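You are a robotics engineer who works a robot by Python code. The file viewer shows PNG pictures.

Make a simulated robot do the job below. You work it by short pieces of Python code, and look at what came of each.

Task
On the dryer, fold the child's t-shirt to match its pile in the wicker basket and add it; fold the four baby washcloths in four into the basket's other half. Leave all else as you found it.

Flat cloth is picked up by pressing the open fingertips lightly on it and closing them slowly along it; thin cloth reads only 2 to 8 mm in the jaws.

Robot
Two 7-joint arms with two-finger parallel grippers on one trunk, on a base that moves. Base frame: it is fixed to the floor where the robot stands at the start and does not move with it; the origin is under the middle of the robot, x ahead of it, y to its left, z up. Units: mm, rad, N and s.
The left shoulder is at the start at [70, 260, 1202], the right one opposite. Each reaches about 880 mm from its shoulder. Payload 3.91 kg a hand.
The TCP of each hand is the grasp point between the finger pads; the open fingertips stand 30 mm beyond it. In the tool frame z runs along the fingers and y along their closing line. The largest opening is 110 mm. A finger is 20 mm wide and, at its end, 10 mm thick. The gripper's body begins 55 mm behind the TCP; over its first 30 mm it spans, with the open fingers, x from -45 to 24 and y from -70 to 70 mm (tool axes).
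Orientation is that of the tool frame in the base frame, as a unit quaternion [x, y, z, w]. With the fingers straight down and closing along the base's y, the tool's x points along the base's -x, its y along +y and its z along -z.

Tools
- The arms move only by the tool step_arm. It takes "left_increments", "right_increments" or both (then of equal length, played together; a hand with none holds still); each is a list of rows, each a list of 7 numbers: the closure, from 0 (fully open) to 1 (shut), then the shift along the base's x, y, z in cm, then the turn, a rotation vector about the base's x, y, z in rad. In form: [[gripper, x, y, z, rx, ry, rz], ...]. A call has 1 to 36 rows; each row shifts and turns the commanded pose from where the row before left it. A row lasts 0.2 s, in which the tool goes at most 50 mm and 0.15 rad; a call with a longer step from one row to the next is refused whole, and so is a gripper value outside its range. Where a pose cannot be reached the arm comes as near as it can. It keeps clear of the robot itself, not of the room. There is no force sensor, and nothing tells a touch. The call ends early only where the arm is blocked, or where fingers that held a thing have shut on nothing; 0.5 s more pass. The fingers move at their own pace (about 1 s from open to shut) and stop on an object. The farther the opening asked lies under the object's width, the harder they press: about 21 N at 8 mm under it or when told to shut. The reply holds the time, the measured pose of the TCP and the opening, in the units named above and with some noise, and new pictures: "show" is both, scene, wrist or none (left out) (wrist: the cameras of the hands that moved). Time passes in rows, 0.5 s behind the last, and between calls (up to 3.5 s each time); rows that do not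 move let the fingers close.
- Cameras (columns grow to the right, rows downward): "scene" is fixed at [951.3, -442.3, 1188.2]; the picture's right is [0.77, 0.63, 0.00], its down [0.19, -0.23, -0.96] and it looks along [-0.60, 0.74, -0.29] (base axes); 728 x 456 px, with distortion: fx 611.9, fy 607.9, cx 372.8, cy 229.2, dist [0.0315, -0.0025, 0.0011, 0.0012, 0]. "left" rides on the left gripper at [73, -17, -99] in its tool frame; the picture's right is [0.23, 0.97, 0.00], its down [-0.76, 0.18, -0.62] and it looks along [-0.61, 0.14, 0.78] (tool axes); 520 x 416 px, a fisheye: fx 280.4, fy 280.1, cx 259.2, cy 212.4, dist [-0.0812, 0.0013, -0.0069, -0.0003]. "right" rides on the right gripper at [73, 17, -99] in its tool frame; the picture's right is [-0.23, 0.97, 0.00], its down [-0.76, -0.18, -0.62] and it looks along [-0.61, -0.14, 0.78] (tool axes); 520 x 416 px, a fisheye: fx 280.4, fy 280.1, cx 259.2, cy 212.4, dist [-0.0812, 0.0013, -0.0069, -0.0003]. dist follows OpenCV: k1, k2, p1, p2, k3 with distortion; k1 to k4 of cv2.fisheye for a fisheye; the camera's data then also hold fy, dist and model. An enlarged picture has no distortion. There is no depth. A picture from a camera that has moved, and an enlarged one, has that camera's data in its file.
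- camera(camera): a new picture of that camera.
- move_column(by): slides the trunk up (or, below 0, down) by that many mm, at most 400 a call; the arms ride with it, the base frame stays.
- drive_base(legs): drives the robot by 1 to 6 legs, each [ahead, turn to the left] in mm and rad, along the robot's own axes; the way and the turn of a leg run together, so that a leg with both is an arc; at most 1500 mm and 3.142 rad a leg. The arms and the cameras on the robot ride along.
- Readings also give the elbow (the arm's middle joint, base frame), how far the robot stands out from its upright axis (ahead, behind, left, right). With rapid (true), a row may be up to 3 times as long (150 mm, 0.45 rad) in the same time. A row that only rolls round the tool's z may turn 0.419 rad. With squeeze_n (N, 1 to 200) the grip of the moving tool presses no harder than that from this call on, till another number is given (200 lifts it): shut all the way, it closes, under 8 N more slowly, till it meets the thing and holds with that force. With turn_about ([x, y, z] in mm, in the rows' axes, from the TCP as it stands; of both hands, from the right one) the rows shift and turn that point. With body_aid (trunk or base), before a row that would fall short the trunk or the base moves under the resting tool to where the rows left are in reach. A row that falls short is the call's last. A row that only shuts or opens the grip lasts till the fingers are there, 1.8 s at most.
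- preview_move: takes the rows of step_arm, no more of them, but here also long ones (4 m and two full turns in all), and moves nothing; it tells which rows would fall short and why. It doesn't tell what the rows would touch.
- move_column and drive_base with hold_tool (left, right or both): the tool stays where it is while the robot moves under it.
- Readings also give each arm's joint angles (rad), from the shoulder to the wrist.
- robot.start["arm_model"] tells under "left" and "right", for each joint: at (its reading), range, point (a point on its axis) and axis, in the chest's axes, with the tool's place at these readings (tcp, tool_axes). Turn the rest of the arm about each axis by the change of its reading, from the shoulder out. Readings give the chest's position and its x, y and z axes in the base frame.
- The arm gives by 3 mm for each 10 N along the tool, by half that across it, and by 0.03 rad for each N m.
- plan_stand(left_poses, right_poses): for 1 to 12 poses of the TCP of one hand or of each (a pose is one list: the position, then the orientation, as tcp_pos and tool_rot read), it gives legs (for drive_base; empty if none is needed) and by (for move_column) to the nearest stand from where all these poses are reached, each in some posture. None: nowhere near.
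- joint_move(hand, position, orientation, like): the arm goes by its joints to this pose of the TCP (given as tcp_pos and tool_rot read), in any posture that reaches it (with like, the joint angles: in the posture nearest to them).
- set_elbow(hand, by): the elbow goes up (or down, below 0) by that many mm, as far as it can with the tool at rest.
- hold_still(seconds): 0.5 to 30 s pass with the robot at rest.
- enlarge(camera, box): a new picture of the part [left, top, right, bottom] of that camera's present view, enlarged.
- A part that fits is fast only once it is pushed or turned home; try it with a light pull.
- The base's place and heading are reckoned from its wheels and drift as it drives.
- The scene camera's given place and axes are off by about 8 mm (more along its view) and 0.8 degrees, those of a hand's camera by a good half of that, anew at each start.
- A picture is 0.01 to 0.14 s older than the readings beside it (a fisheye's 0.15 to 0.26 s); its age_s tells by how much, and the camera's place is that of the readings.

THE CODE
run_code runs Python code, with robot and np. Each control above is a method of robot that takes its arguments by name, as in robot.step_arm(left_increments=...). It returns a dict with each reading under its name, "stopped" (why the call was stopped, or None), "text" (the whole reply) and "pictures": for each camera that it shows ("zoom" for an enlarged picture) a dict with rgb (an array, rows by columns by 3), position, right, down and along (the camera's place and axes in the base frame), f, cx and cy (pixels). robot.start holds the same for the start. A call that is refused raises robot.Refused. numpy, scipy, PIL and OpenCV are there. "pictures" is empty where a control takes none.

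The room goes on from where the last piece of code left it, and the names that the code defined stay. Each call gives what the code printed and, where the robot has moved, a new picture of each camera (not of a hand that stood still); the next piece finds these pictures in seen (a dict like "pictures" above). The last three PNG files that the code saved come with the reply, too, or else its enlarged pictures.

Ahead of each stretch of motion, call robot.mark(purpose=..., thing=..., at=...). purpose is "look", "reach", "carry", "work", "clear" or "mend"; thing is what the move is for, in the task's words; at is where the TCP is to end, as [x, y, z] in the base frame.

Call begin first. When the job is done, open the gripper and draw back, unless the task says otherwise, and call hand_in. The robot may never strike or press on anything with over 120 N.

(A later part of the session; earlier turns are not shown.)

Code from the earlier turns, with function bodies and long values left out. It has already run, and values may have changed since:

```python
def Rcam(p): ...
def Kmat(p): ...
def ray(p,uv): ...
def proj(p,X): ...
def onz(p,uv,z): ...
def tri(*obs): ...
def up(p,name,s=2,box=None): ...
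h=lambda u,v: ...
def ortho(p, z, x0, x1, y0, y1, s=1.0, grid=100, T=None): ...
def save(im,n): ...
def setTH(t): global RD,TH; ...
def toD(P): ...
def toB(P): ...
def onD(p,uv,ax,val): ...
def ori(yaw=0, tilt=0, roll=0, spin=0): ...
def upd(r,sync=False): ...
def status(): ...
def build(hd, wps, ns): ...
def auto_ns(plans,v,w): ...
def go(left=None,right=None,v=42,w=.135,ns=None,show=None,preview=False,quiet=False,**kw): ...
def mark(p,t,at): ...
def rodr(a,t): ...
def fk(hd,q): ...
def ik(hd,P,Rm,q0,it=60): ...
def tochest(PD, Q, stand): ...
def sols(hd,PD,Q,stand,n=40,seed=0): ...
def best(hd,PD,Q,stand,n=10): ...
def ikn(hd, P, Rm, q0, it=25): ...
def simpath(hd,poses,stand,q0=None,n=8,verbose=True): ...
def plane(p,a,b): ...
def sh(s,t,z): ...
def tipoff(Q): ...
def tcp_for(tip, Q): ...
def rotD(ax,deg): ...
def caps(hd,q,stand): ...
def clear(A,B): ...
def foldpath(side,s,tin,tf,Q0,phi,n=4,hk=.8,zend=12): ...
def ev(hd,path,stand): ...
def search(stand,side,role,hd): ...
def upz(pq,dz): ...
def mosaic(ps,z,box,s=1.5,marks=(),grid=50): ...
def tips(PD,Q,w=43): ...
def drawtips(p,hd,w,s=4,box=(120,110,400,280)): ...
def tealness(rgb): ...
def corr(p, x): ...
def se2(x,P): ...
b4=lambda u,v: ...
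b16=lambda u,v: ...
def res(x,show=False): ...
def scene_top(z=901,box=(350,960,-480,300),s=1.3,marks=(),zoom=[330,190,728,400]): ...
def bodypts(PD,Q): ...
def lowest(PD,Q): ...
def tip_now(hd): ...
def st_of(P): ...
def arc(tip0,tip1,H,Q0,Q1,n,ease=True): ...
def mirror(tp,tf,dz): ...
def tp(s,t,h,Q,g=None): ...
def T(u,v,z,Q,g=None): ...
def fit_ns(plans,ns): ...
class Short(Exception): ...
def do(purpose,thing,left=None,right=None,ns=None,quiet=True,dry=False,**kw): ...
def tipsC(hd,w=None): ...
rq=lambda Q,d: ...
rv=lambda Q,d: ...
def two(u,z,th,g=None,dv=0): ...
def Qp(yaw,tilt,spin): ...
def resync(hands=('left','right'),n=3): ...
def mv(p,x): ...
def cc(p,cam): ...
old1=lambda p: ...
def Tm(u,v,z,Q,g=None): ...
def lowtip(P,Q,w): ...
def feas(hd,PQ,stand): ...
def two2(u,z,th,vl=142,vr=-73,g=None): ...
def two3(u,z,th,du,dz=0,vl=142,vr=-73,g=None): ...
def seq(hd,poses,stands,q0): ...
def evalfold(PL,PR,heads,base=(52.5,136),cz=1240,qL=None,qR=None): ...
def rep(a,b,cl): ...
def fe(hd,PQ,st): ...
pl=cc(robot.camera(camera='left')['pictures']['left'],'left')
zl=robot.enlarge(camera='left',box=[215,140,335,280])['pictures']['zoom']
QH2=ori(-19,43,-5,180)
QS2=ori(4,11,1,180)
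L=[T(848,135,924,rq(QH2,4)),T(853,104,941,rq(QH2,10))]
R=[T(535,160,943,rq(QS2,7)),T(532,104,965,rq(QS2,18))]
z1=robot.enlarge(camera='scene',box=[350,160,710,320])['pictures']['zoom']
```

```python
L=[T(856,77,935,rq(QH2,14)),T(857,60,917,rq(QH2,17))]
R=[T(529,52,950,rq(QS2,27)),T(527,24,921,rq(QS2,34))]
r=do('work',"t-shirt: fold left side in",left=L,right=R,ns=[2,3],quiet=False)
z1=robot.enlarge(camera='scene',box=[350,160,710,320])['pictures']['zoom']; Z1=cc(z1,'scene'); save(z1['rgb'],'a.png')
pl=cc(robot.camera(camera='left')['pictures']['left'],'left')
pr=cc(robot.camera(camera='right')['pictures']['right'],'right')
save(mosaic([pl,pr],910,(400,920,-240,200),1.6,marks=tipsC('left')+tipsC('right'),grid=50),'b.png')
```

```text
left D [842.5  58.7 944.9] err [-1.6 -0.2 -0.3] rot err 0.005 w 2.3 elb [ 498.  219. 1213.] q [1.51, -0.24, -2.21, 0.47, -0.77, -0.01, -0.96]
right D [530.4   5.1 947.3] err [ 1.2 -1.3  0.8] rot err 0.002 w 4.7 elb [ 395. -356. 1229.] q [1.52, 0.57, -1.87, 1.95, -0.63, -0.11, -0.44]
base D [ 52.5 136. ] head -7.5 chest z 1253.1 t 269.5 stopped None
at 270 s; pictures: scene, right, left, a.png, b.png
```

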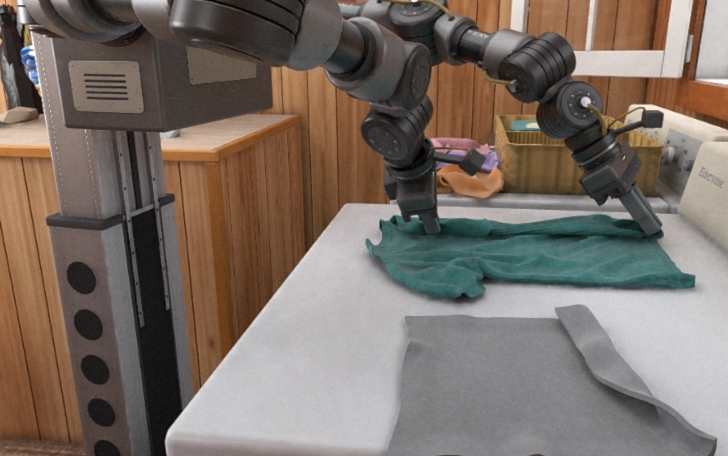

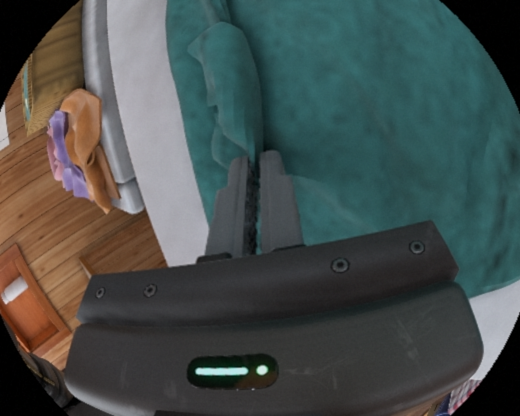

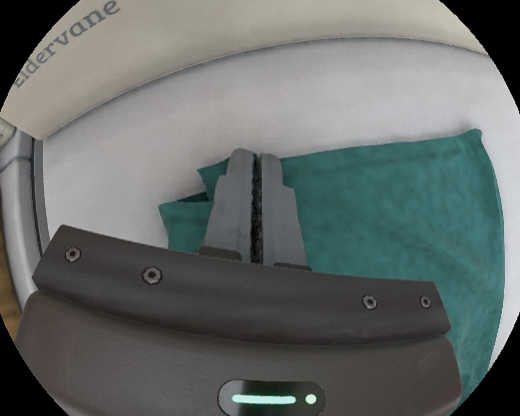

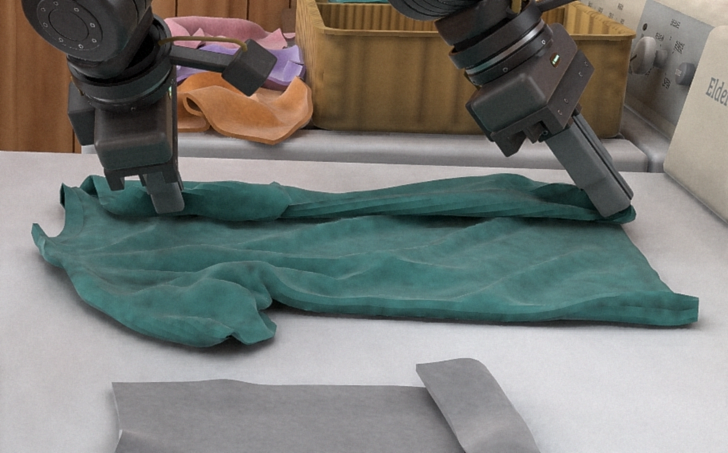

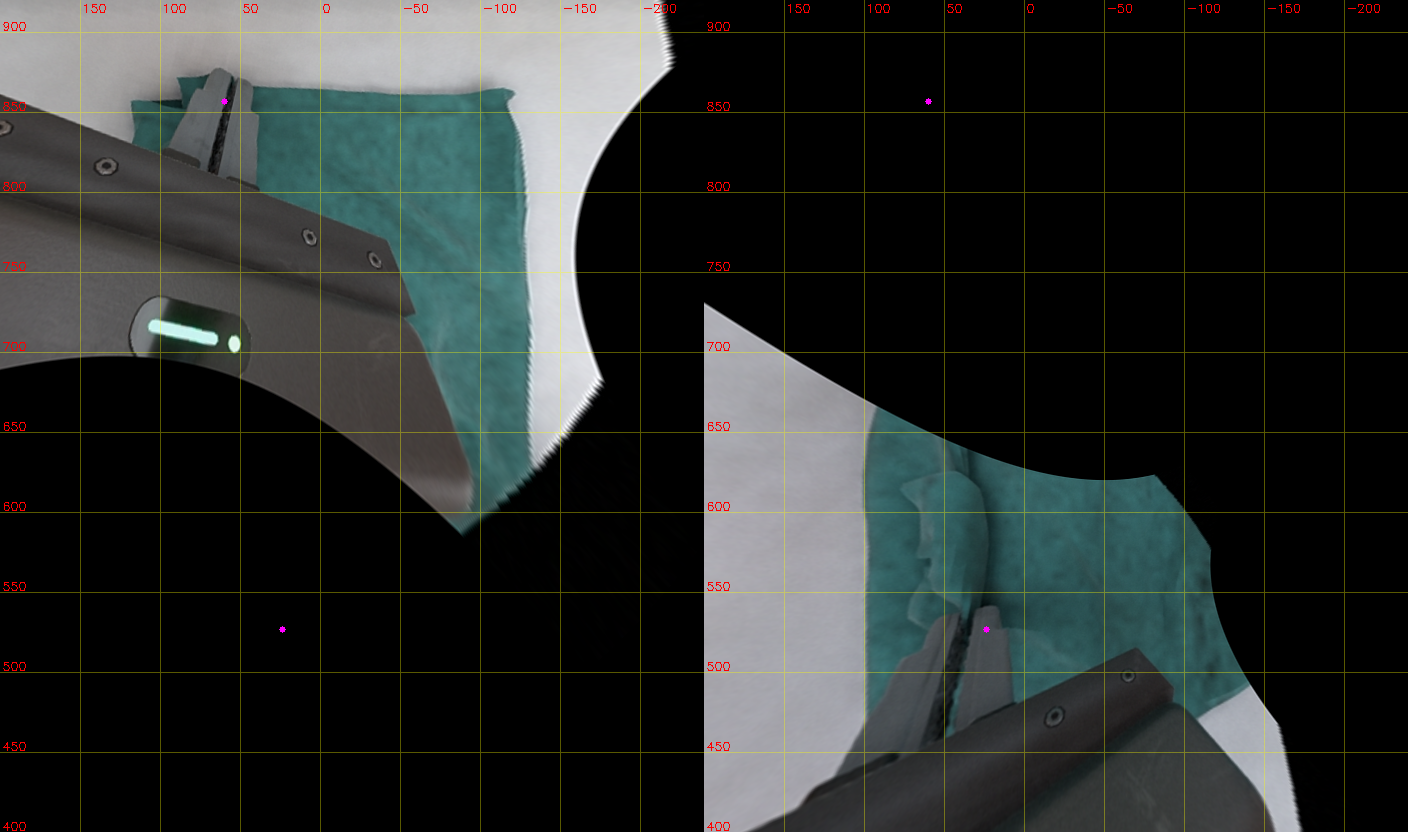

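```python
zl=robot.enlarge(camera='left',box=[140,130,290,270])['pictures']['zoom']; ZL=cc(zl,'left')
save(zl['rgb'],'a.png')
z1=robot.enlarge(camera='scene',box=[560,195,685,265])['pictures']['zoom']; Z1=cc(z1,'scene'); save(z1['rgb'],'b.png')
zr=robot.enlarge(camera='right',box=[150,0,310,200])['pictures']['zoom']; ZR=cc(zr,'right'); save(zr['rgb'],'c.png')
```

```text
at 270 s; pictures: a.png, b.png, c.png
```

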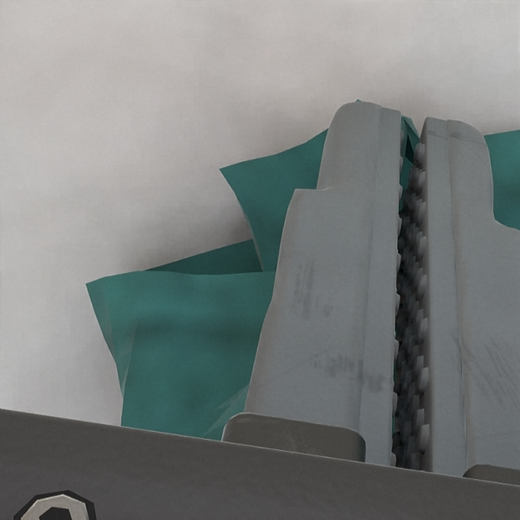

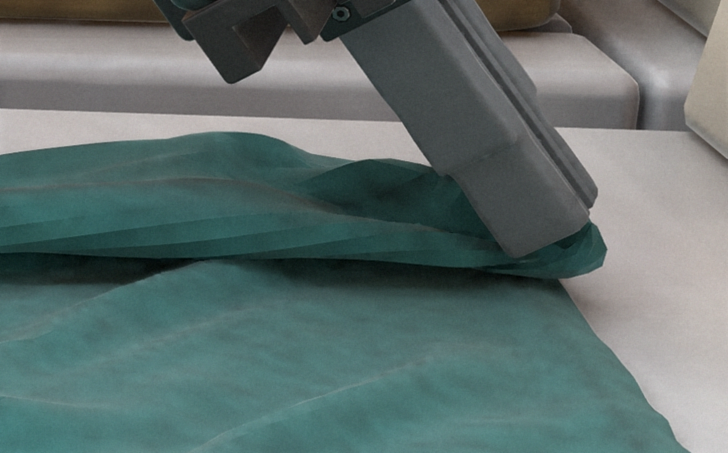

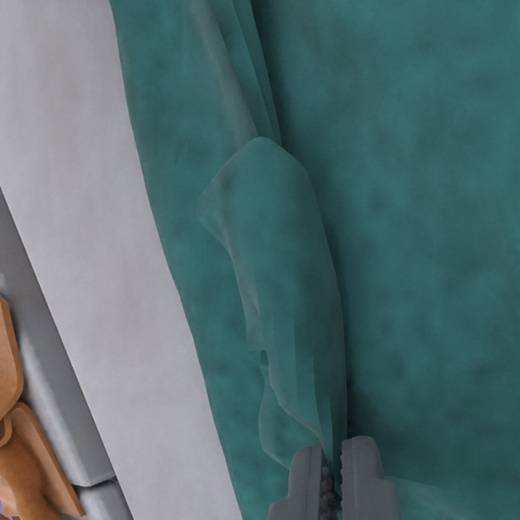

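```python
L=[T(856,30,919,rq(QH2,7))]
do('work',"t-shirt: fold left side in",left=L,ns=[3],dry=True)
r=do('work',"t-shirt: fold left side in",left=L,ns=[3],quiet=False)
pl=cc(robot.camera(camera='left')['pictures']['left'],'left')
save(mosaic([pl],910,(700,920,-160,200),2.4,marks=tipsC('left'),grid=20),'b.png')
z1=robot.enlarge(camera='scene',box=[350,160,710,320])['pictures']['zoom']; Z1=cc(z1,'scene'); save(z1['rgb'],'a.png')
```

```text
3 every row is in reach
left D [841.8  32.9 946.8] err [-1.3 -0.9 -0.2] rot err 0.003 w 2.3 elb [ 505.  235. 1213.] q [1.51, -0.19, -2.13, 0.54, -0.66, -0.04, -0.91]
right D [530.6   4.9 947.3] err [ 1.4 -1.5  0.8] rot err 0.002 w 3.5 elb [ 396. -355. 1229.] q [1.53, 0.56, -1.87, 1.95, -0.63, -0.11, -0.44]
base D [ 52.5 136. ] head -7.5 chest z 1253.1 t 270.9 stopped None
at 271 s; pictures: scene, left, b.png, a.png
```

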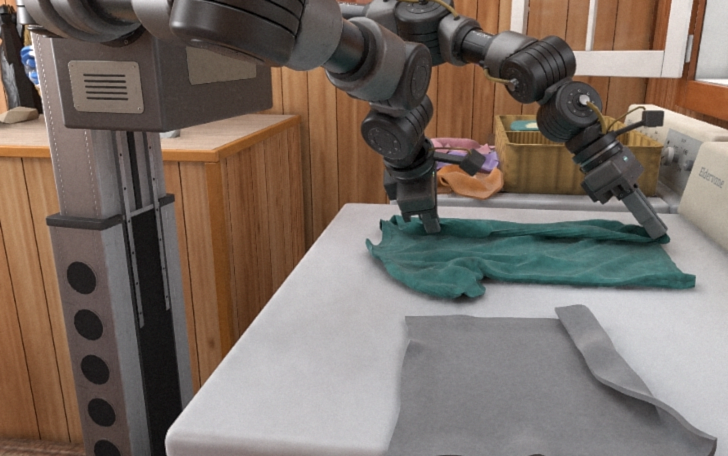

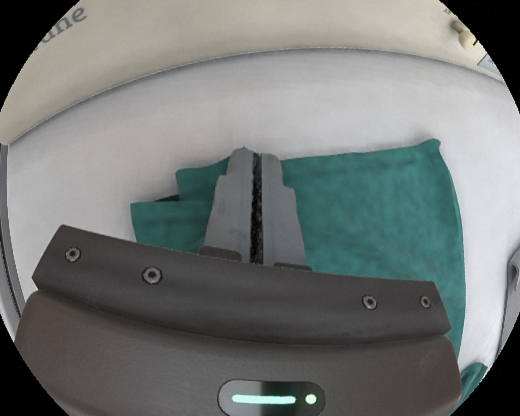

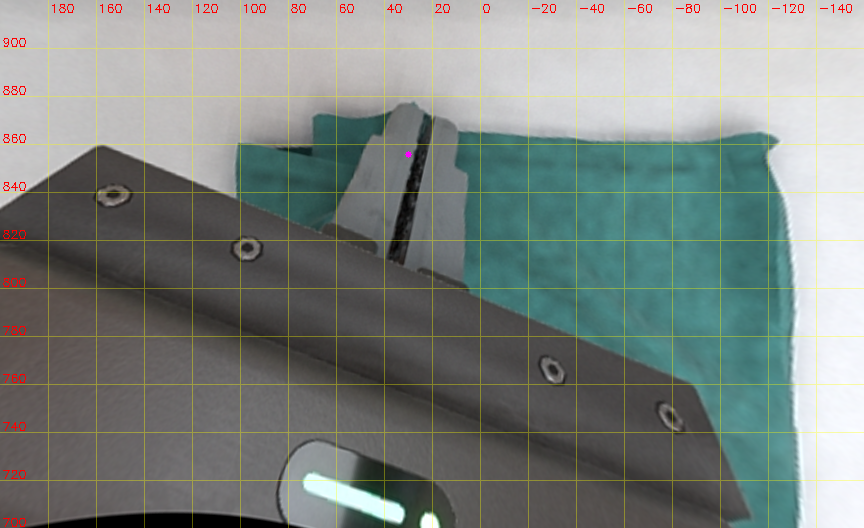

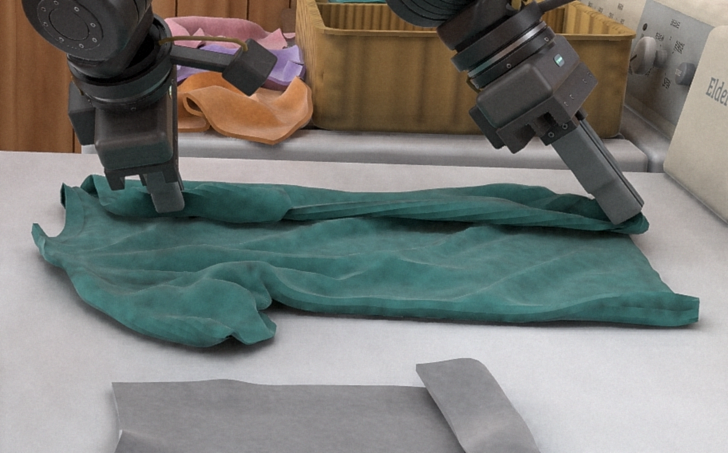

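```python
QLe=rq(QH2,7); QRe=rq(QS2,34)
L=[T(856,24,920,QLe,.78),T(848,14,945,rq(QH2,4),.76),T(825,20,985,ori(-19,40,-3,180),.72)]
R=[T(527,17,922,QRe,.76),T(529,0,945,rq(QS2,28),.74),T(560,-45,985,ori(10,10,10,180),.72)]
r=do('clear',"t-shirt's left side",left=L,right=R,ns=[3,2,3],quiet=False)
pl=cc(robot.camera(camera='left')['pictures']['left'],'left')
pr=cc(robot.camera(camera='right')['pictures']['right'],'right')
save(mosaic([pl,pr],910,(400,920,-260,200),1.6,grid=50),'b.png')
z1=robot.enlarge(camera='scene',box=[350,160,710,320])['pictures']['zoom']; Z1=cc(z1,'scene'); save(z1['rgb'],'a.png')
for hd_ in(-20,-23,-26,-29,-32):
    st=(52.5,136,hd_,1250)
    print(hd_,[(y,t,r_,round(fe('left',T(848,-124,901,ori(y,t,r_,180)),st),2)) for y in(-15,-30) for t in(38,46) for r_ in(4,-3)])
```

```text
left D [ 812.1   24.9 1013.2] err [-1.  -0.9  0.1] rot err 0.005 w 29.6 elb [ 523.  281. 1267.] q [1.64, -0.06, -1.93, 0.89, -0.8, -0.18, -0.8]
right D [ 563.3  -50.3 1016.2] err [-0.3 -0.6  0.7] rot err 0.007 w 29.2 elb [ 416. -300. 1342.] q [1.86, 0.4, -1.95, 1.85, -1.01, 0.1, -0.44]
base D [ 52.5 136. ] head -7.5 chest z 1251.0 t 273.9 stopped None
-20 [(-15, 38, 4, -1), (-15, 38, -3, -1), (-15, 46, 4, -1), (-15, 46, -3, -1), (-30, 38, 4, -1), (-30, 38, -3, -1), (-30, 46, 4, np.float64(0.11)), (-30, 46, -3, np.float64(0.25))]
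-23 [(-15, 38, 4, -1), (-15, 38, -3, -1), (-15, 46, 4, -1), (-15, 46, -3, np.float64(0.22)), (-30, 38, 4, -1), (-30, 38, -3, np.float64(0.21)), (-30, 46, 4, np.float64(0.29)), (-30, 46, -3, np.float64(0.37))]
-26 [(-15, 38, 4, -1), (-15, 38, -3, np.float64(0.21)), (-15, 46, 4, np.float64(0.18)), (-15, 46, -3, np.float64(0.34)), (-30, 38, 4, np.float64(0.27)), (-30, 38, -3, np.float64(0.37)), (-30, 46, 4, np.float64(0.38)), (-30, 46, -3, np.float64(0.38))]
-29 [(-15, 38, 4, np.float64(0.0)), (-15, 38, -3, np.float64(0.38)), (-15, 46, 4, np.float64(0.32)), (-15, 46, -3, np.float64(0.39)), (-30, 38, 4, np.float64(0.37)), (-30, 38, -3, np.float64(0.38)), (-30, 46, 4, np.float64(0.38)), (-30, 46, -3, np.float64(0.38))]
-32 [(-15, 38, 4, np.float64(0.36)), (-15, 38, -3, np.float64(0.39)), (-15, 46, 4, np.float64(0.38)), (-15, 46, -3, np.float64(0.39)), (-30, 38, 4, np.float64(0.38)), (-30, 38, -3, np.float64(0.38)), (-30, 46, 4, np.float64(0.38)), (-30, 46, -3, np.float64(0.38))]
at 274 s; pictures: scene, right, left, b.png, a.png
```

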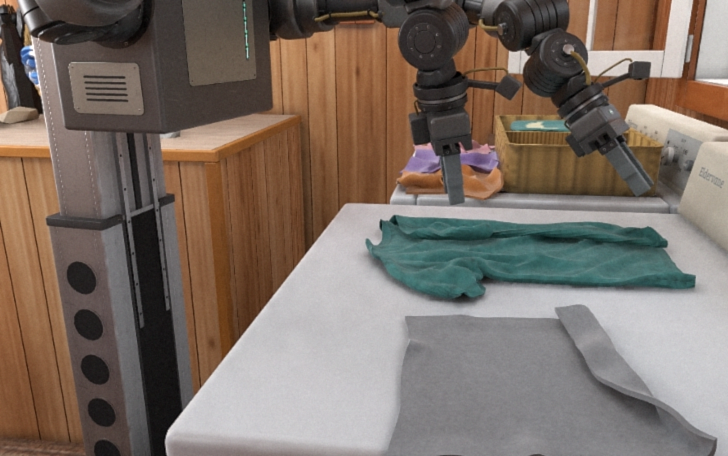

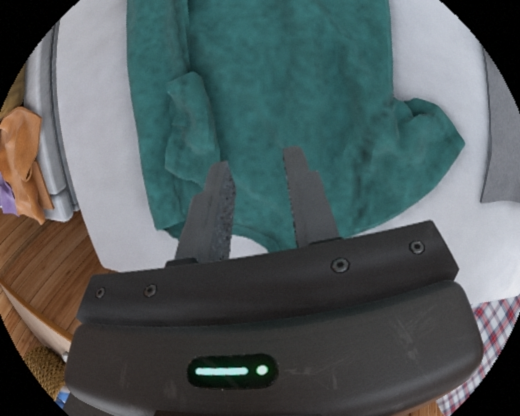

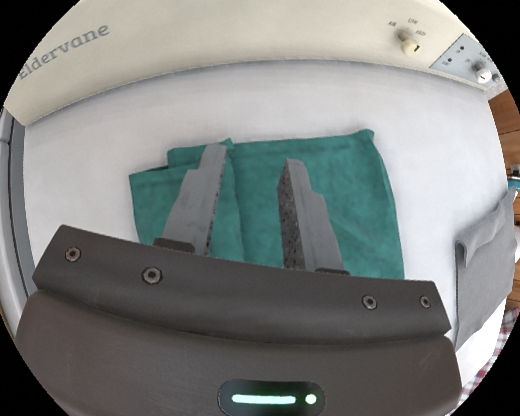

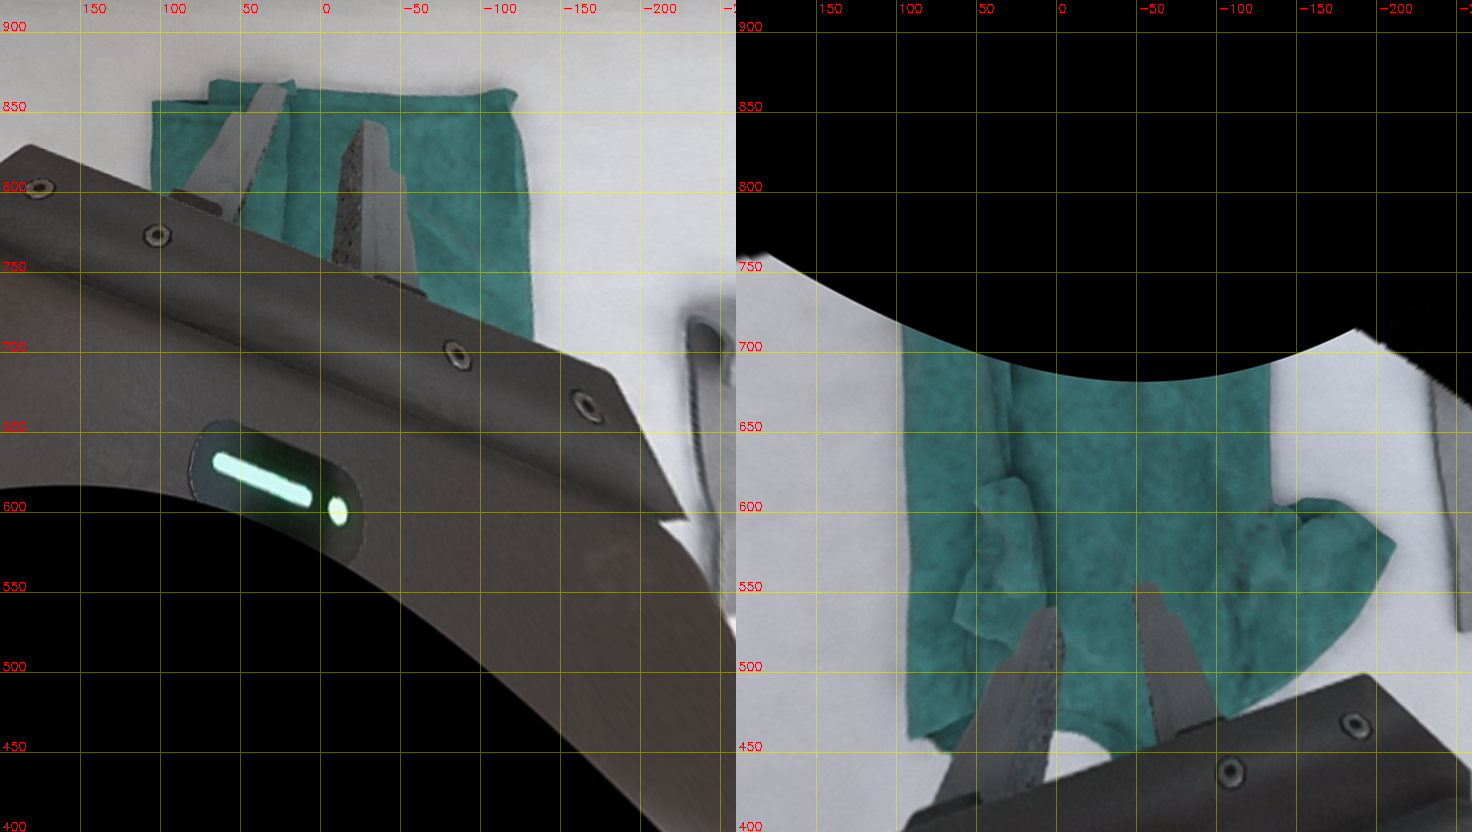

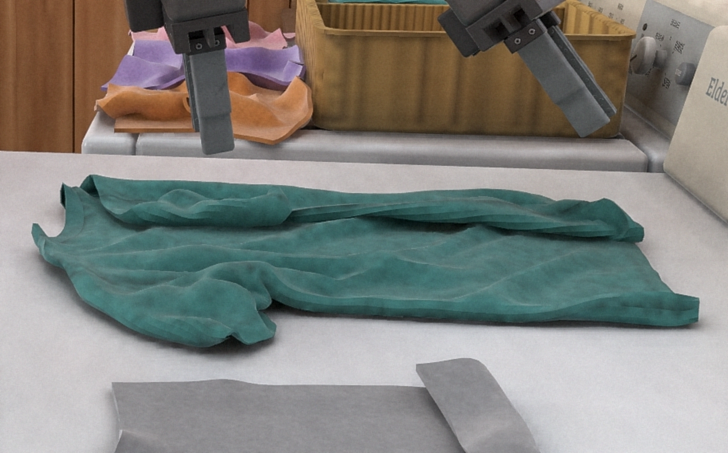

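```python
robot.mark(purpose='reach',thing="t-shirt's right hem corner and right sleeve",at=[float(x) for x in toB([830,-120,975])])
r=robot.drive_base(legs=[[0,float(np.radians(-18))]]); upd(r,True); print(r['stopped']); resync(); status()
QH3=ori(-26,43,4,180); QS3=ori(0,8,6,180)
L=[T(842,-122,955,QH3,.72)]
R=[T(570,-200,955,QS3,.72)]
r=do('reach',"t-shirt's right hem corner and right sleeve",left=L,right=R,quiet=False)
pl=cc(robot.camera(camera='left')['pictures']['left'],'left')
pr=cc(robot.camera(camera='right')['pictures']['right'],'right')
save(mosaic([pl],908,(740,940,-200,130),3,marks=tipsC('left'),grid=20),'a.png')
save(mosaic([pr],908,(440,700,-280,120),2.4,marks=tipsC('right'),grid=20),'b.png')
zl=robot.enlarge(camera='left',box=[200,120,340,280])['pictures']['zoom']; ZL=cc(zl,'left'); save(zl['rgb'],'c.png')
```

```text
None
left resync shift [1.2 0.5 0.6] 0.001
right resync shift [-0.8  0.9 -0.9] 0.003
left D [ 738.5 -211.8 1013.3] err [-1.2 -0.5 -0.6] rot err 0.001 w 29.6 elb [ 546.  123. 1267.] q [1.64, -0.06, -1.93, 0.89, -0.8, -0.18, -0.8]
right D [ 478.4 -202.4 1015.9] err [ 0.8 -0.9  0.9] rot err 0.003 w 29.2 elb [ 259. -394. 1342.] q [1.86, 0.4, -1.95, 1.85, -1.01, 0.1, -0.44]
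base D [ 54.5 136.4] head -26.3 chest z 1251.0 t 275.5 stopped None
left D [ 826.8 -119.   981. ] err [-1.2 -1.5 -1.3] rot err 0.004 w 29.6 elb [ 563.  150. 1242.] q [1.58, 0.03, -1.97, 0.79, -0.83, -0.32, -0.74]
right D [ 574.1 -205.8  986.7] err [ 0.3 -2.6  1. ] rot err 0.004 w 29.2 elb [ 323. -319. 1318.] q [1.78, 0.14, -2.04, 1.32, -1.01, 0.29, -0.8]
base D [ 54.5 136.4] head -26.3 chest z 1251.0 t 277.6 stopped None
at 278 s; pictures: scene, right, left, a.png, b.png, c.png
```

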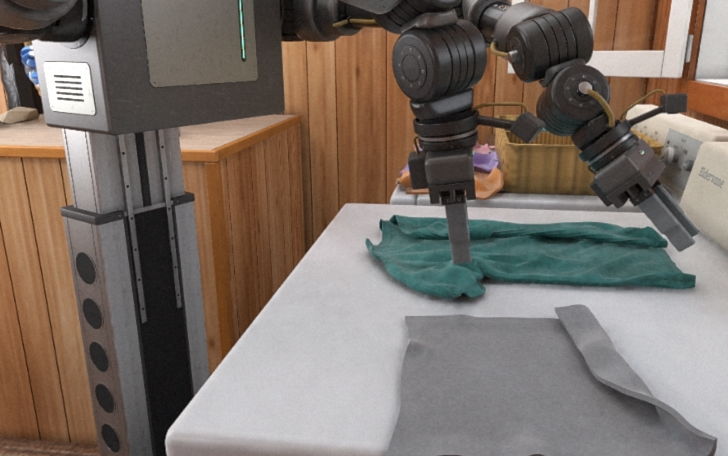

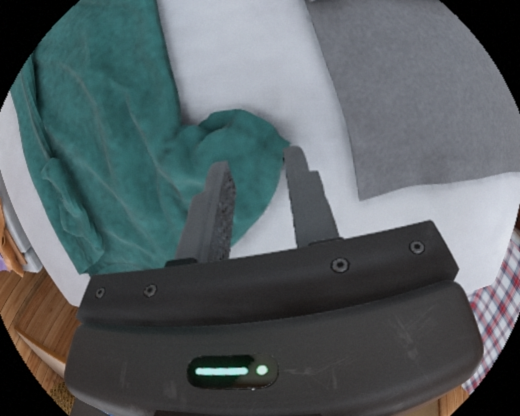

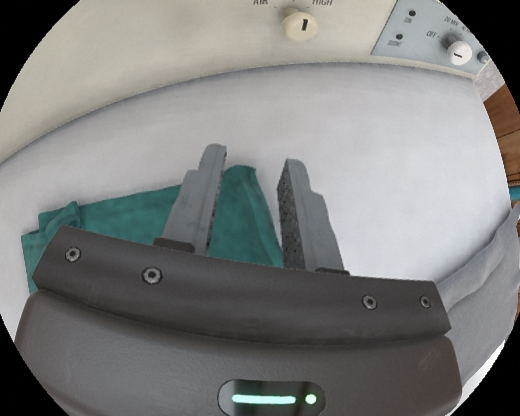

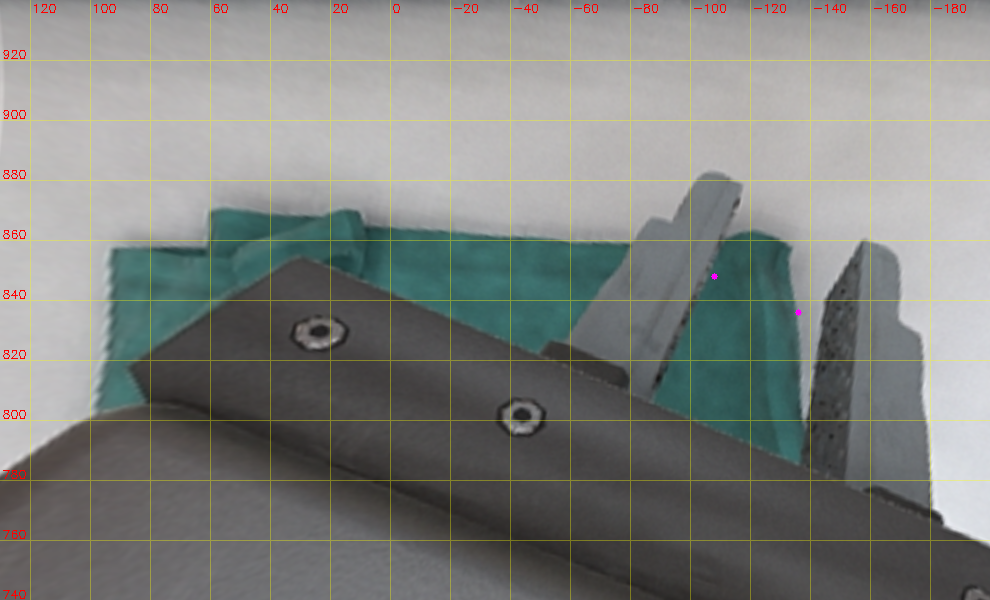

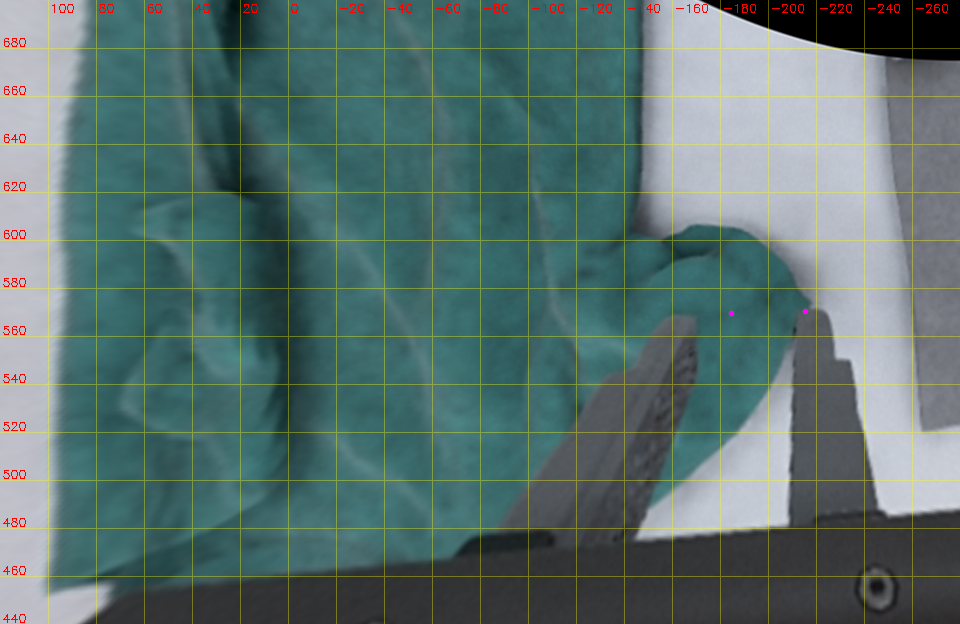

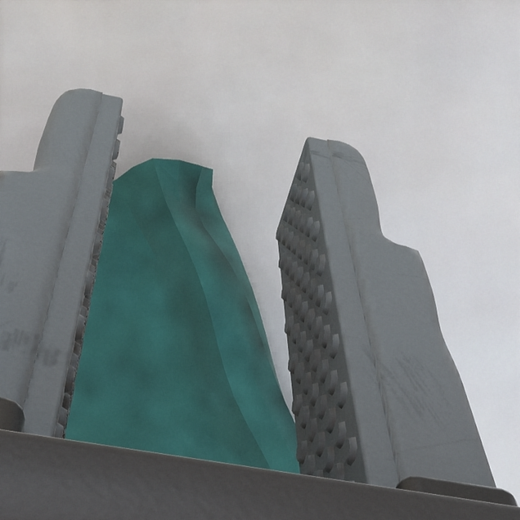

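```python
QH3=ori(-24,44,4,180); QS3=ori(0,8,6,180)
PL3=[T(838,-130,902,QH3),T(846,-118,920,rq(QH3,-10)),T(850,-96,930,rq(QH3,-24)),T(850,-96,930,rq(QH3,-24)),T(852,-64,917,rq(QH3,-42))]
PR3=[T(569,-204,902,QS3),T(552,-180,965,rq(QS3,-4)),T(538,-90,1012,rq(QS3,-12)),T(538,-90,1012,rq(QS3,-12)),T(535,36,934,rq(QS3,-22))]
for h1 in(-14,-16): print(rep(*evalfold(PL3,PR3,[-26.3,-26.3,-26.3,h1,h1],base=(54.5,136.4),cz=1251)),[round(lowest(*p[:2])) for p in PL3])
L=[T(837,-131,922,QH3,.76),T(838,-130,901.5,QH3,.76)]
R=[T(569,-204,922,QS3,.72),T(569,-204,901.5,QS3,.72)]
do('reach',"t-shirt's right hem corner and right sleeve",left=L,right=R,ns=[2,2])
L=[T(840,-125,901.5,QH3,1.),T(840,-125,901.5,QH3,1.)]
R=[T(569,-196,901.5,QS3,1.),T(569,-196,901.5,QS3,1.)]
r=do('reach',"t-shirt's right hem corner and right sleeve",left=L,right=R,ns=[6,2],quiet=False)
```

```text
L err [0 0 0 0 0] mar [0.3 0.4 0.6 0.3 0.4] | R err [0 0 0 0 0] mar [0.5 0.4 0.3 0.3 0.1] | clr [78 98 93 83 29] [934, 942, 927, 927, 883]
L err [0 0 0 0 0] mar [0.3 0.4 0.6 0.4 0.5] | R err [0 0 0 0 0] mar [0.5 0.4 0.3 0.3 0. ] | clr [78 98 93 85 32] [934, 942, 927, 927, 883]
left D [ 823.6 -122.3  930. ] err [-1.8 -1.5  1.4] rot err 0.009 w 2.3 elb [ 552.  138. 1202.] q [1.48, -0.02, -2.0, 0.7, -0.74, -0.37, -0.74]
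right D [ 571.9 -202.2  933.7] err [-0.9 -3.1  1.5] rot err 0.004 w 2.3 elb [ 330. -317. 1281.] q [1.69, 0.13, -2.06, 1.29, -0.96, 0.22, -0.81]
base D [ 54.5 136.4] head -26.3 chest z 1251.0 t 281.9 stopped None
at 282 s; pictures: scene, right, left
```

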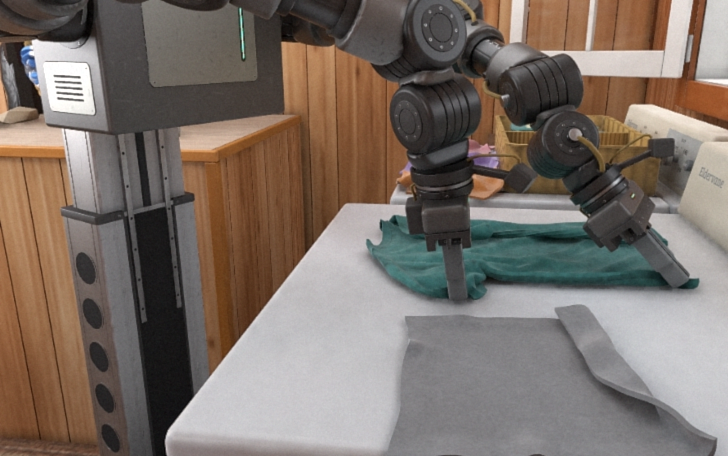

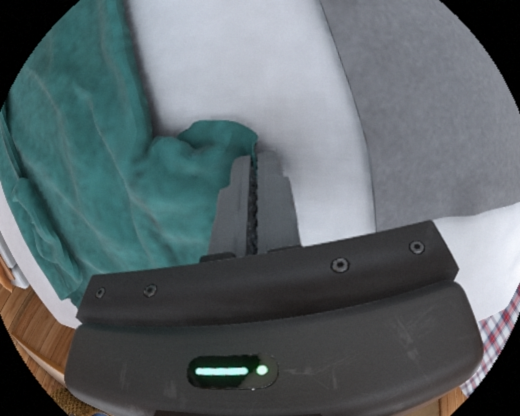

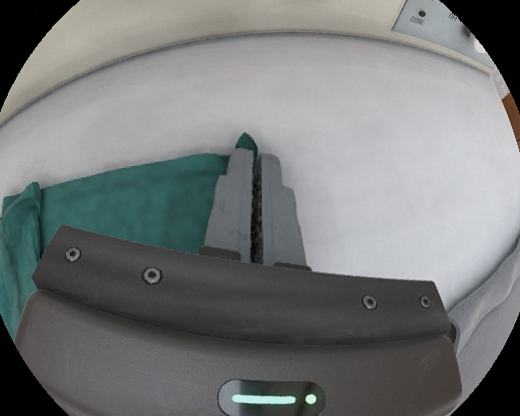

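```python
st=(54.5,136.4,-14,1251)
for y,t,ph in[(-20,36,-24),(-15,32,-28),(-12,28,-30),(-20,30,-28),(-10,34,-26)]:
    Q=rq(ori(y,t,0,180),ph); p=T(850,-66,917,Q); print(y,t,ph,round(lowest(*p[:2])),round(fe('left',p,st),2), toD(Q.apply([0,0,1])).round(2),toD(Q.apply([0,1,0])).round(2))
QHa=rq(ori(-22,41,4,180),-20); print(lowest(*T(848,-98,930,QHa)[:2]), fe('left',T(848,-98,930,QHa),st))
```

```text
-20 36 -24 922 0.37 [ 0.6 -0.5 -0.7] [-0.3 -0.9  0.4]
-15 32 -28 922 0.35 [ 0.5 -0.5 -0.7] [-0.3 -0.8  0.5]
-12 28 -30 925 0.3 [ 0.5 -0.5 -0.7] [-0.2 -0.8  0.5]
-20 30 -28 923 0.35 [ 0.5 -0.6 -0.7] [-0.3 -0.8  0.4]
-10 34 -26 926 0.31 [ 0.6 -0.5 -0.7] [-0.2 -0.9  0.4]
939.408127400201 0.22428779544517352
at 282 s; pictures: none, as the robot has not moved
```

```python
QHa=rq(ori(-22,40,0,180),-13); QSa=rq(QS3,-12)
L=[T(845,-120,918,rq(QH3,-7)),T(847,-110,928,rq(ori(-23,42,2,180),-10)),T(848,-96,931,QHa)]
R=[T(556,-188,955,rq(QS3,-3)),T(543,-145,997,rq(QS3,-8)),T(538,-92,1010,QSa)]
r=do('work',"t-shirt: fold right side in",left=L,right=R,ns=[2,2,2],quiet=False)
r=robot.drive_base(legs=[[0,float(np.radians(12))]],hold_tool='both'); upd(r,True); print(r['stopped']); resync(); status()
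z1=robot.enlarge(camera='scene',box=[350,160,710,320])['pictures']['zoom']; Z1=cc(z1,'scene'); save(z1['rgb'],'a.png')
pl=cc(robot.camera(camera='left')['pictures']['left'],'left')
pr=cc(robot.camera(camera='right')['pictures']['right'],'right')
save(mosaic([pl,pr],910,(400,920,-240,200),1.6,marks=tipsC('left')+tipsC('right'),grid=50),'b.png')
print(tip_now('left'),tip_now('right'))
```

```text
left D [834.4 -85.4 956.3] err [-1.4 -0.5 -1. ] rot err 0.006 w 2.3 elb [ 595.  231. 1225.] q [1.53, 0.26, -1.95, 1.04, -0.58, -0.34, -0.66]
right D [ 542.   -91.3 1041.5] err [ 0.2 -2.6  0.9] rot err 0.002 w 2.3 elb [ 347. -227. 1372.] q [1.93, -0.1, -1.95, 1.51, -1.22, 0.22, -0.45]
base D [ 54.4 136.5] head -26.3 chest z 1250.1 t 284.3 stopped None
None
left resync shift [1.2 0.5 0.7] 0.002
right resync shift [-0.7  1.1 -0.9] 0.004
left D [835.2 -83.  955.6] err [-1.2 -0.5 -0.7] rot err 0.002 w 2.3 elb [ 512.  184. 1195.] q [1.45, -0.19, -1.96, 0.46, -0.55, -0.06, -0.84]
right D [ 542.6  -89.2 1042. ] err [ 0.7 -1.1  0.9] rot err 0.004 w 2.3 elb [ 393. -256. 1379.] q [1.95, 0.16, -1.96, 1.78, -1.25, 0.14, -0.26]
base D [ 57.4 133.5] head -14.4 chest z 1250.3 t 287.3 stopped None
[848.7 -93.5 929.9] [ 538.2  -91.5 1010.4]
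at 287 s; pictures: scene, right, left, a.png, b.png
```

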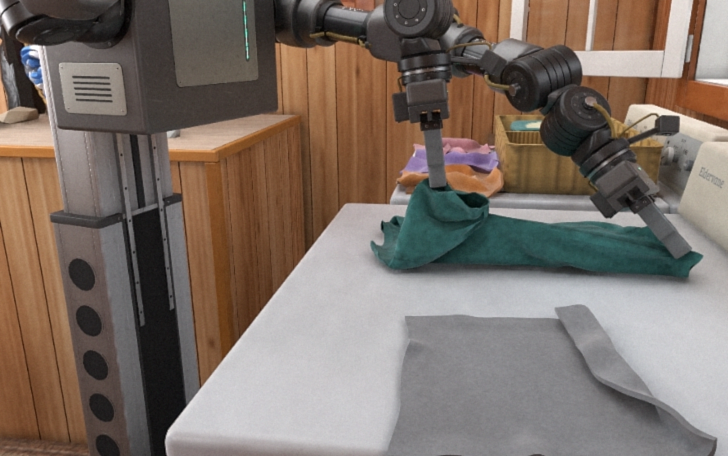

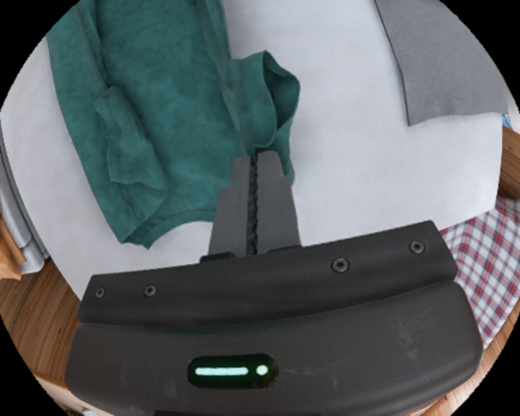

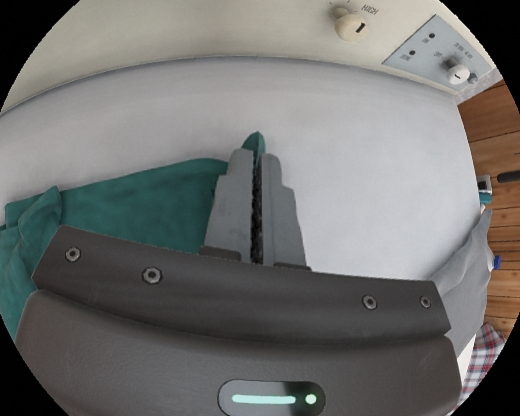

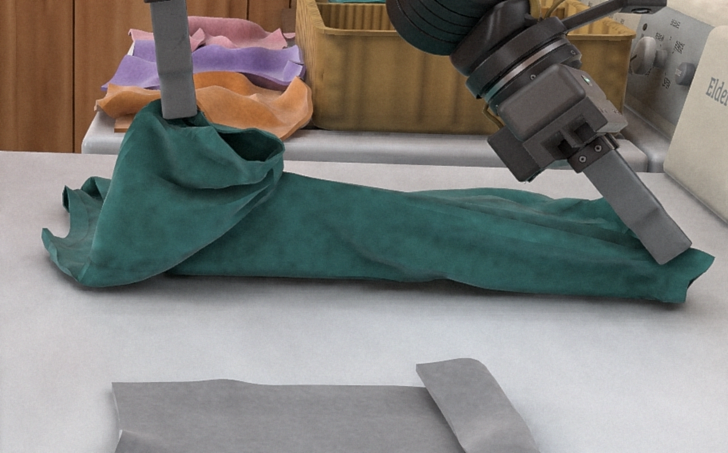

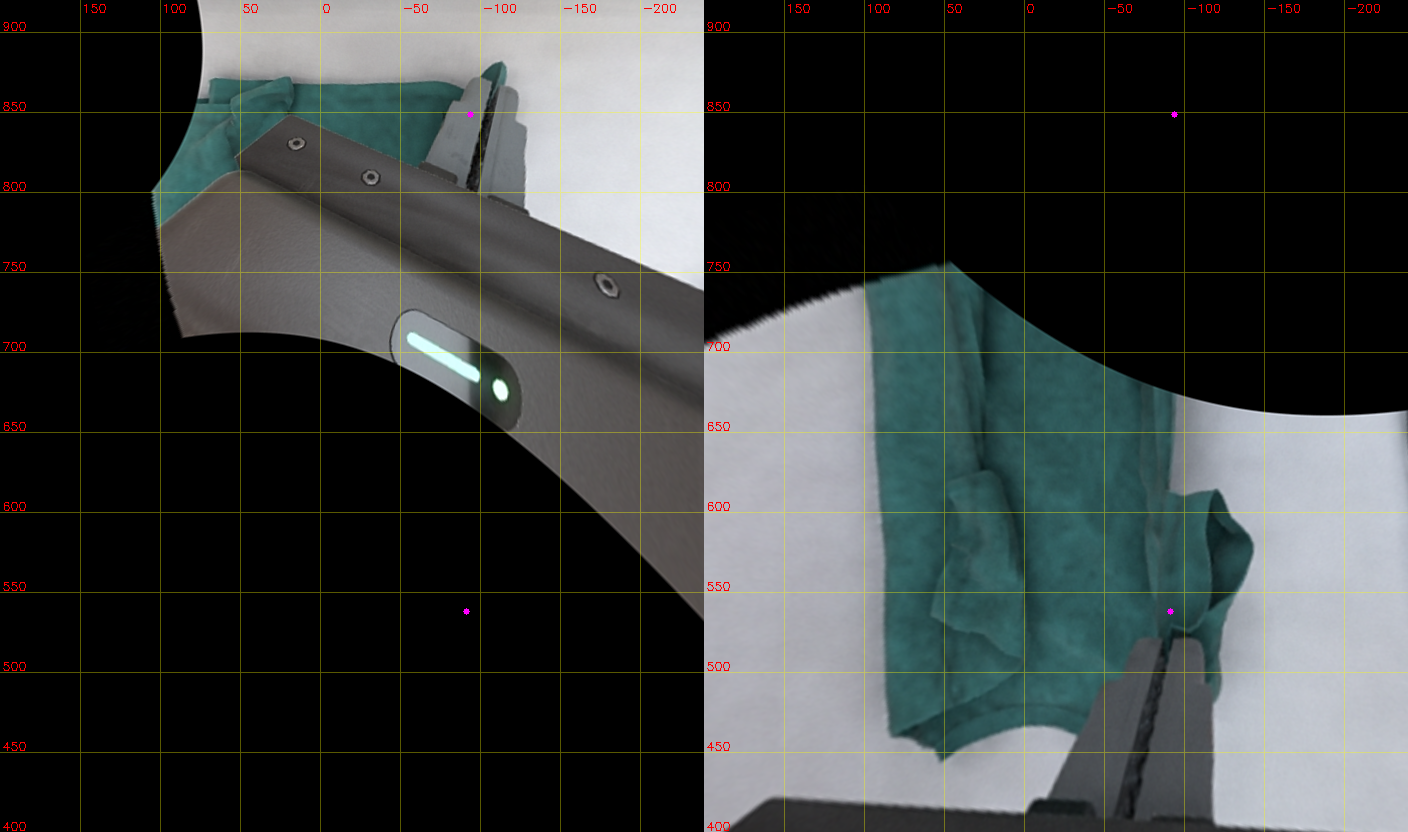

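```python
QHe=rq(ori(-17,33,0,180),-21); QSe=rq(QS3,-20)
L=[T(850,-82,931,rq(ori(-20,37,0,180),-16)),T(851,-71,926,rq(ori(-18,35,0,180),-19)),T(852,-63,920,QHe)]
R=[T(536,-32,1000,rq(QS3,-15)),T(534,14,970,rq(QS3,-18)),T(532,40,938,QSe)]
print([round(lowest(*p[:2])) for p in L+R])
r=do('work',"t-shirt: fold right side in",left=L,right=R,ns=[2,2,2],quiet=False)
z1=robot.enlarge(camera='scene',box=[350,160,710,320])['pictures']['zoom']; Z1=cc(z1,'scene'); save(z1['rgb'],'a.png')
pl=cc(robot.camera(camera='left')['pictures']['left'],'left')
pr=cc(robot.camera(camera='right')['pictures']['right'],'right')
save(mosaic([pl,pr,Z1],910,(400,920,-160,160),1.6,marks=tipsC('left')+tipsC('right'),grid=50),'b.png')
```

```text
[949, 942, 936, 1067, 1033, 998]
left D [841.4 -50.1 945.8] err [-1.4 -0.3 -0.7] rot err 0.004 w 2.3 elb [ 530.  220. 1193.] q [1.44, -0.08, -1.87, 0.54, -0.56, 0.0, -0.79]
right D [536.6  45.9 968.7] err [ 0.8 -1.6  0.8] rot err 0.003 w 2.3 elb [ 425.  -88. 1332.] q [1.84, -0.3, -2.06, 1.51, -1.26, 0.14, -0.08]
base D [ 57.4 133.5] head -14.4 chest z 1250.0 t 289.0 stopped None
at 289 s; pictures: scene, right, left, a.png, b.png
```

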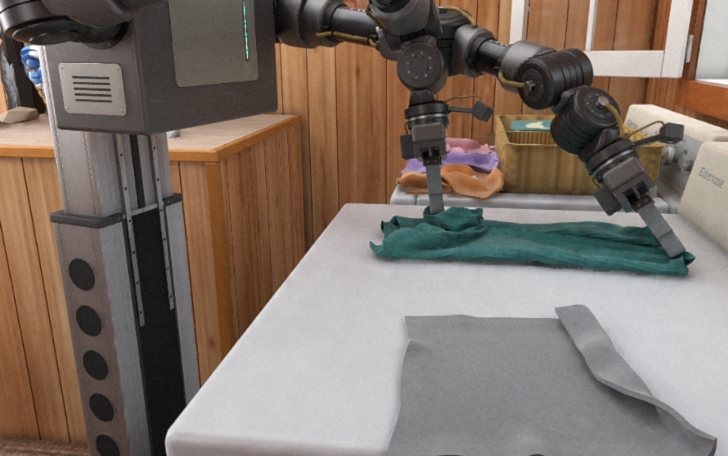

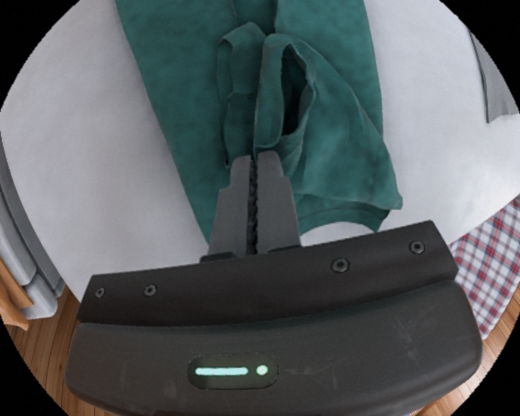

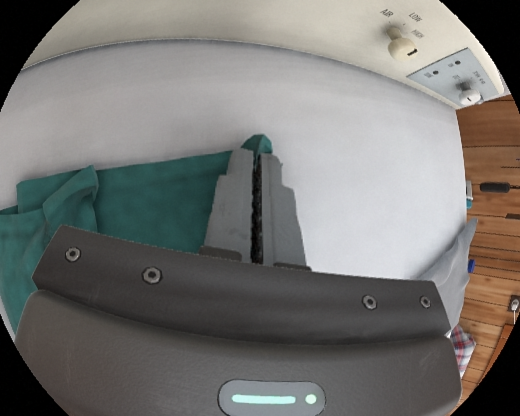

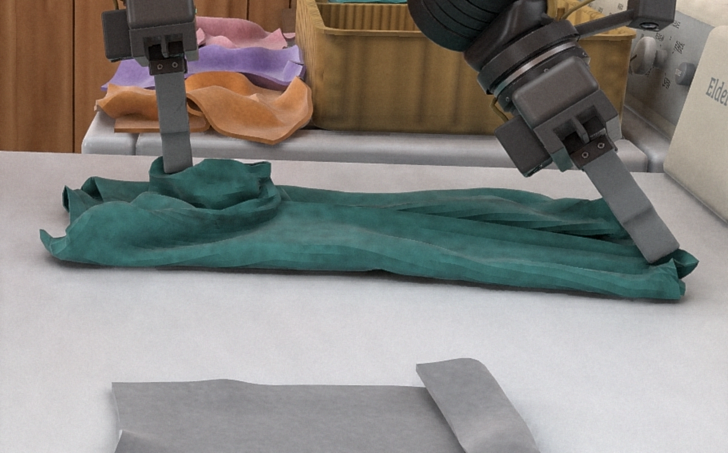

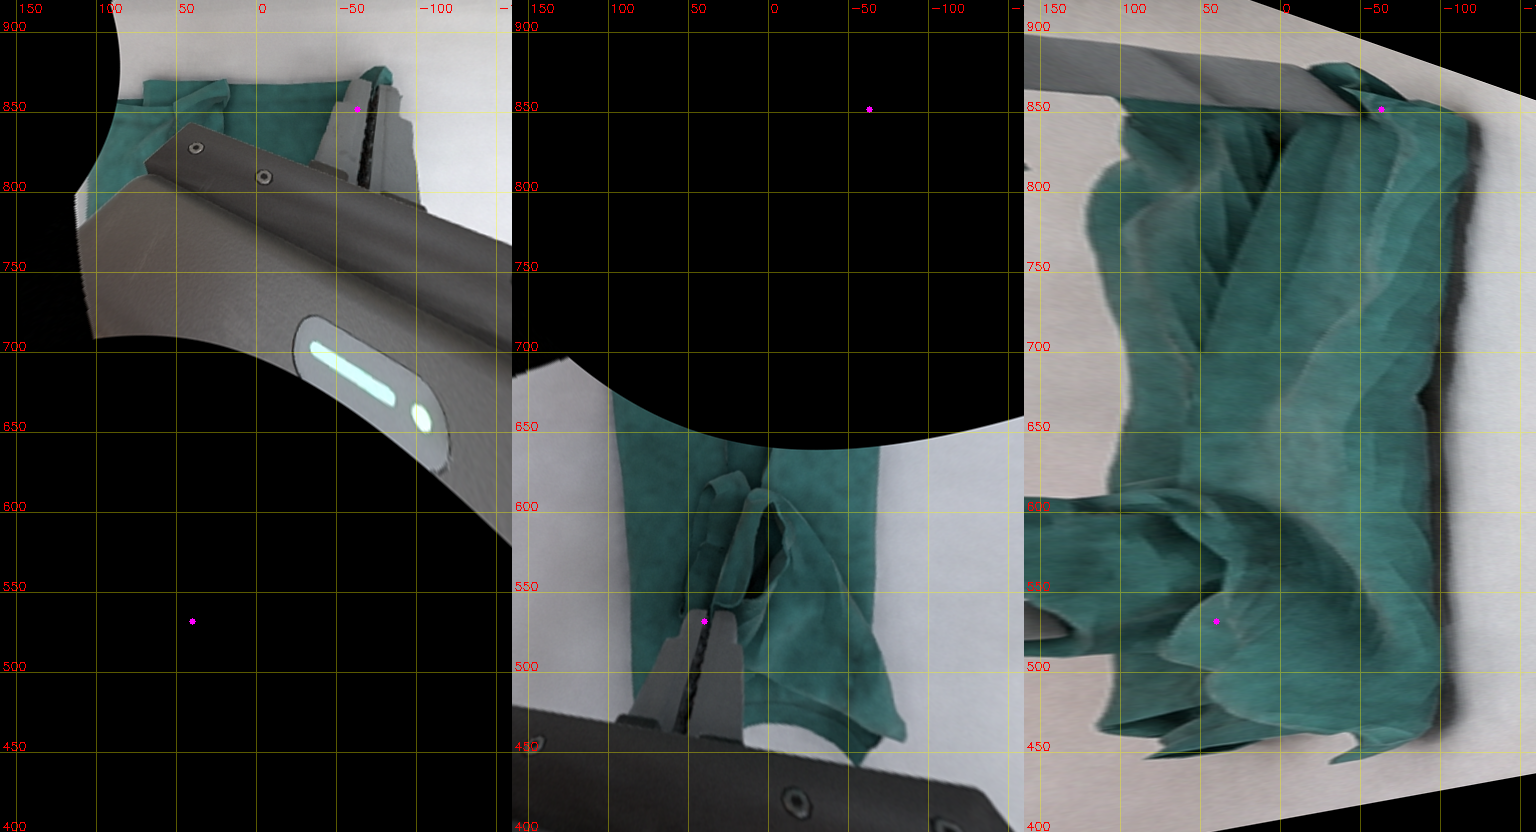

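```python
L=[T(851,-70,926,QHe),T(850,-84,930,rq(ori(-19,36,0,180),-17)),T(851,-72,929,QHe),T(852,-60,925,QHe),T(852,-54,920,QHe)]
R=[T(546,-35,988,rq(QS3,-16)),T(556,-108,982,rq(QS3,-10)),T(558,-58,984,rq(QS3,-15)),T(560,-8,962,rq(QS3,-19)),T(560,12,936,rq(QS3,-23))]
r=do('mend',"t-shirt: re-lay the right side fold",left=L,right=R,ns=[3,2,2,2,2],quiet=False)
z1=robot.enlarge(camera='scene',box=[350,160,710,320])['pictures']['zoom']; Z1=cc(z1,'scene'); save(z1['rgb'],'a.png')
pl=cc(robot.camera(camera='left')['pictures']['left'],'left')
pr=cc(robot.camera(camera='right')['pictures']['right'],'right')
save(mosaic([pl,pr,Z1],910,(400,920,-160,160),1.6,marks=tipsC('left')+tipsC('right'),grid=50),'b.png')
```

```text
left D [840.9 -41.2 947.1] err [-1.9 -0.4  0.6] rot err 0.004 w 2.3 elb [ 536.  234. 1197.] q [1.45, -0.04, -1.86, 0.6, -0.57, -0.02, -0.79]
right D [564.6  18.9 965.9] err [ 0.8 -2.2  0.5] rot err 0.006 w 2.3 elb [ 426.  -87. 1328.] q [1.84, -0.3, -2.13, 1.41, -1.26, 0.17, -0.18]
base D [ 57.4 133.5] head -14.4 chest z 1250.9 t 292.5 stopped None
at 293 s; pictures: scene, right, left, a.png, b.png
```

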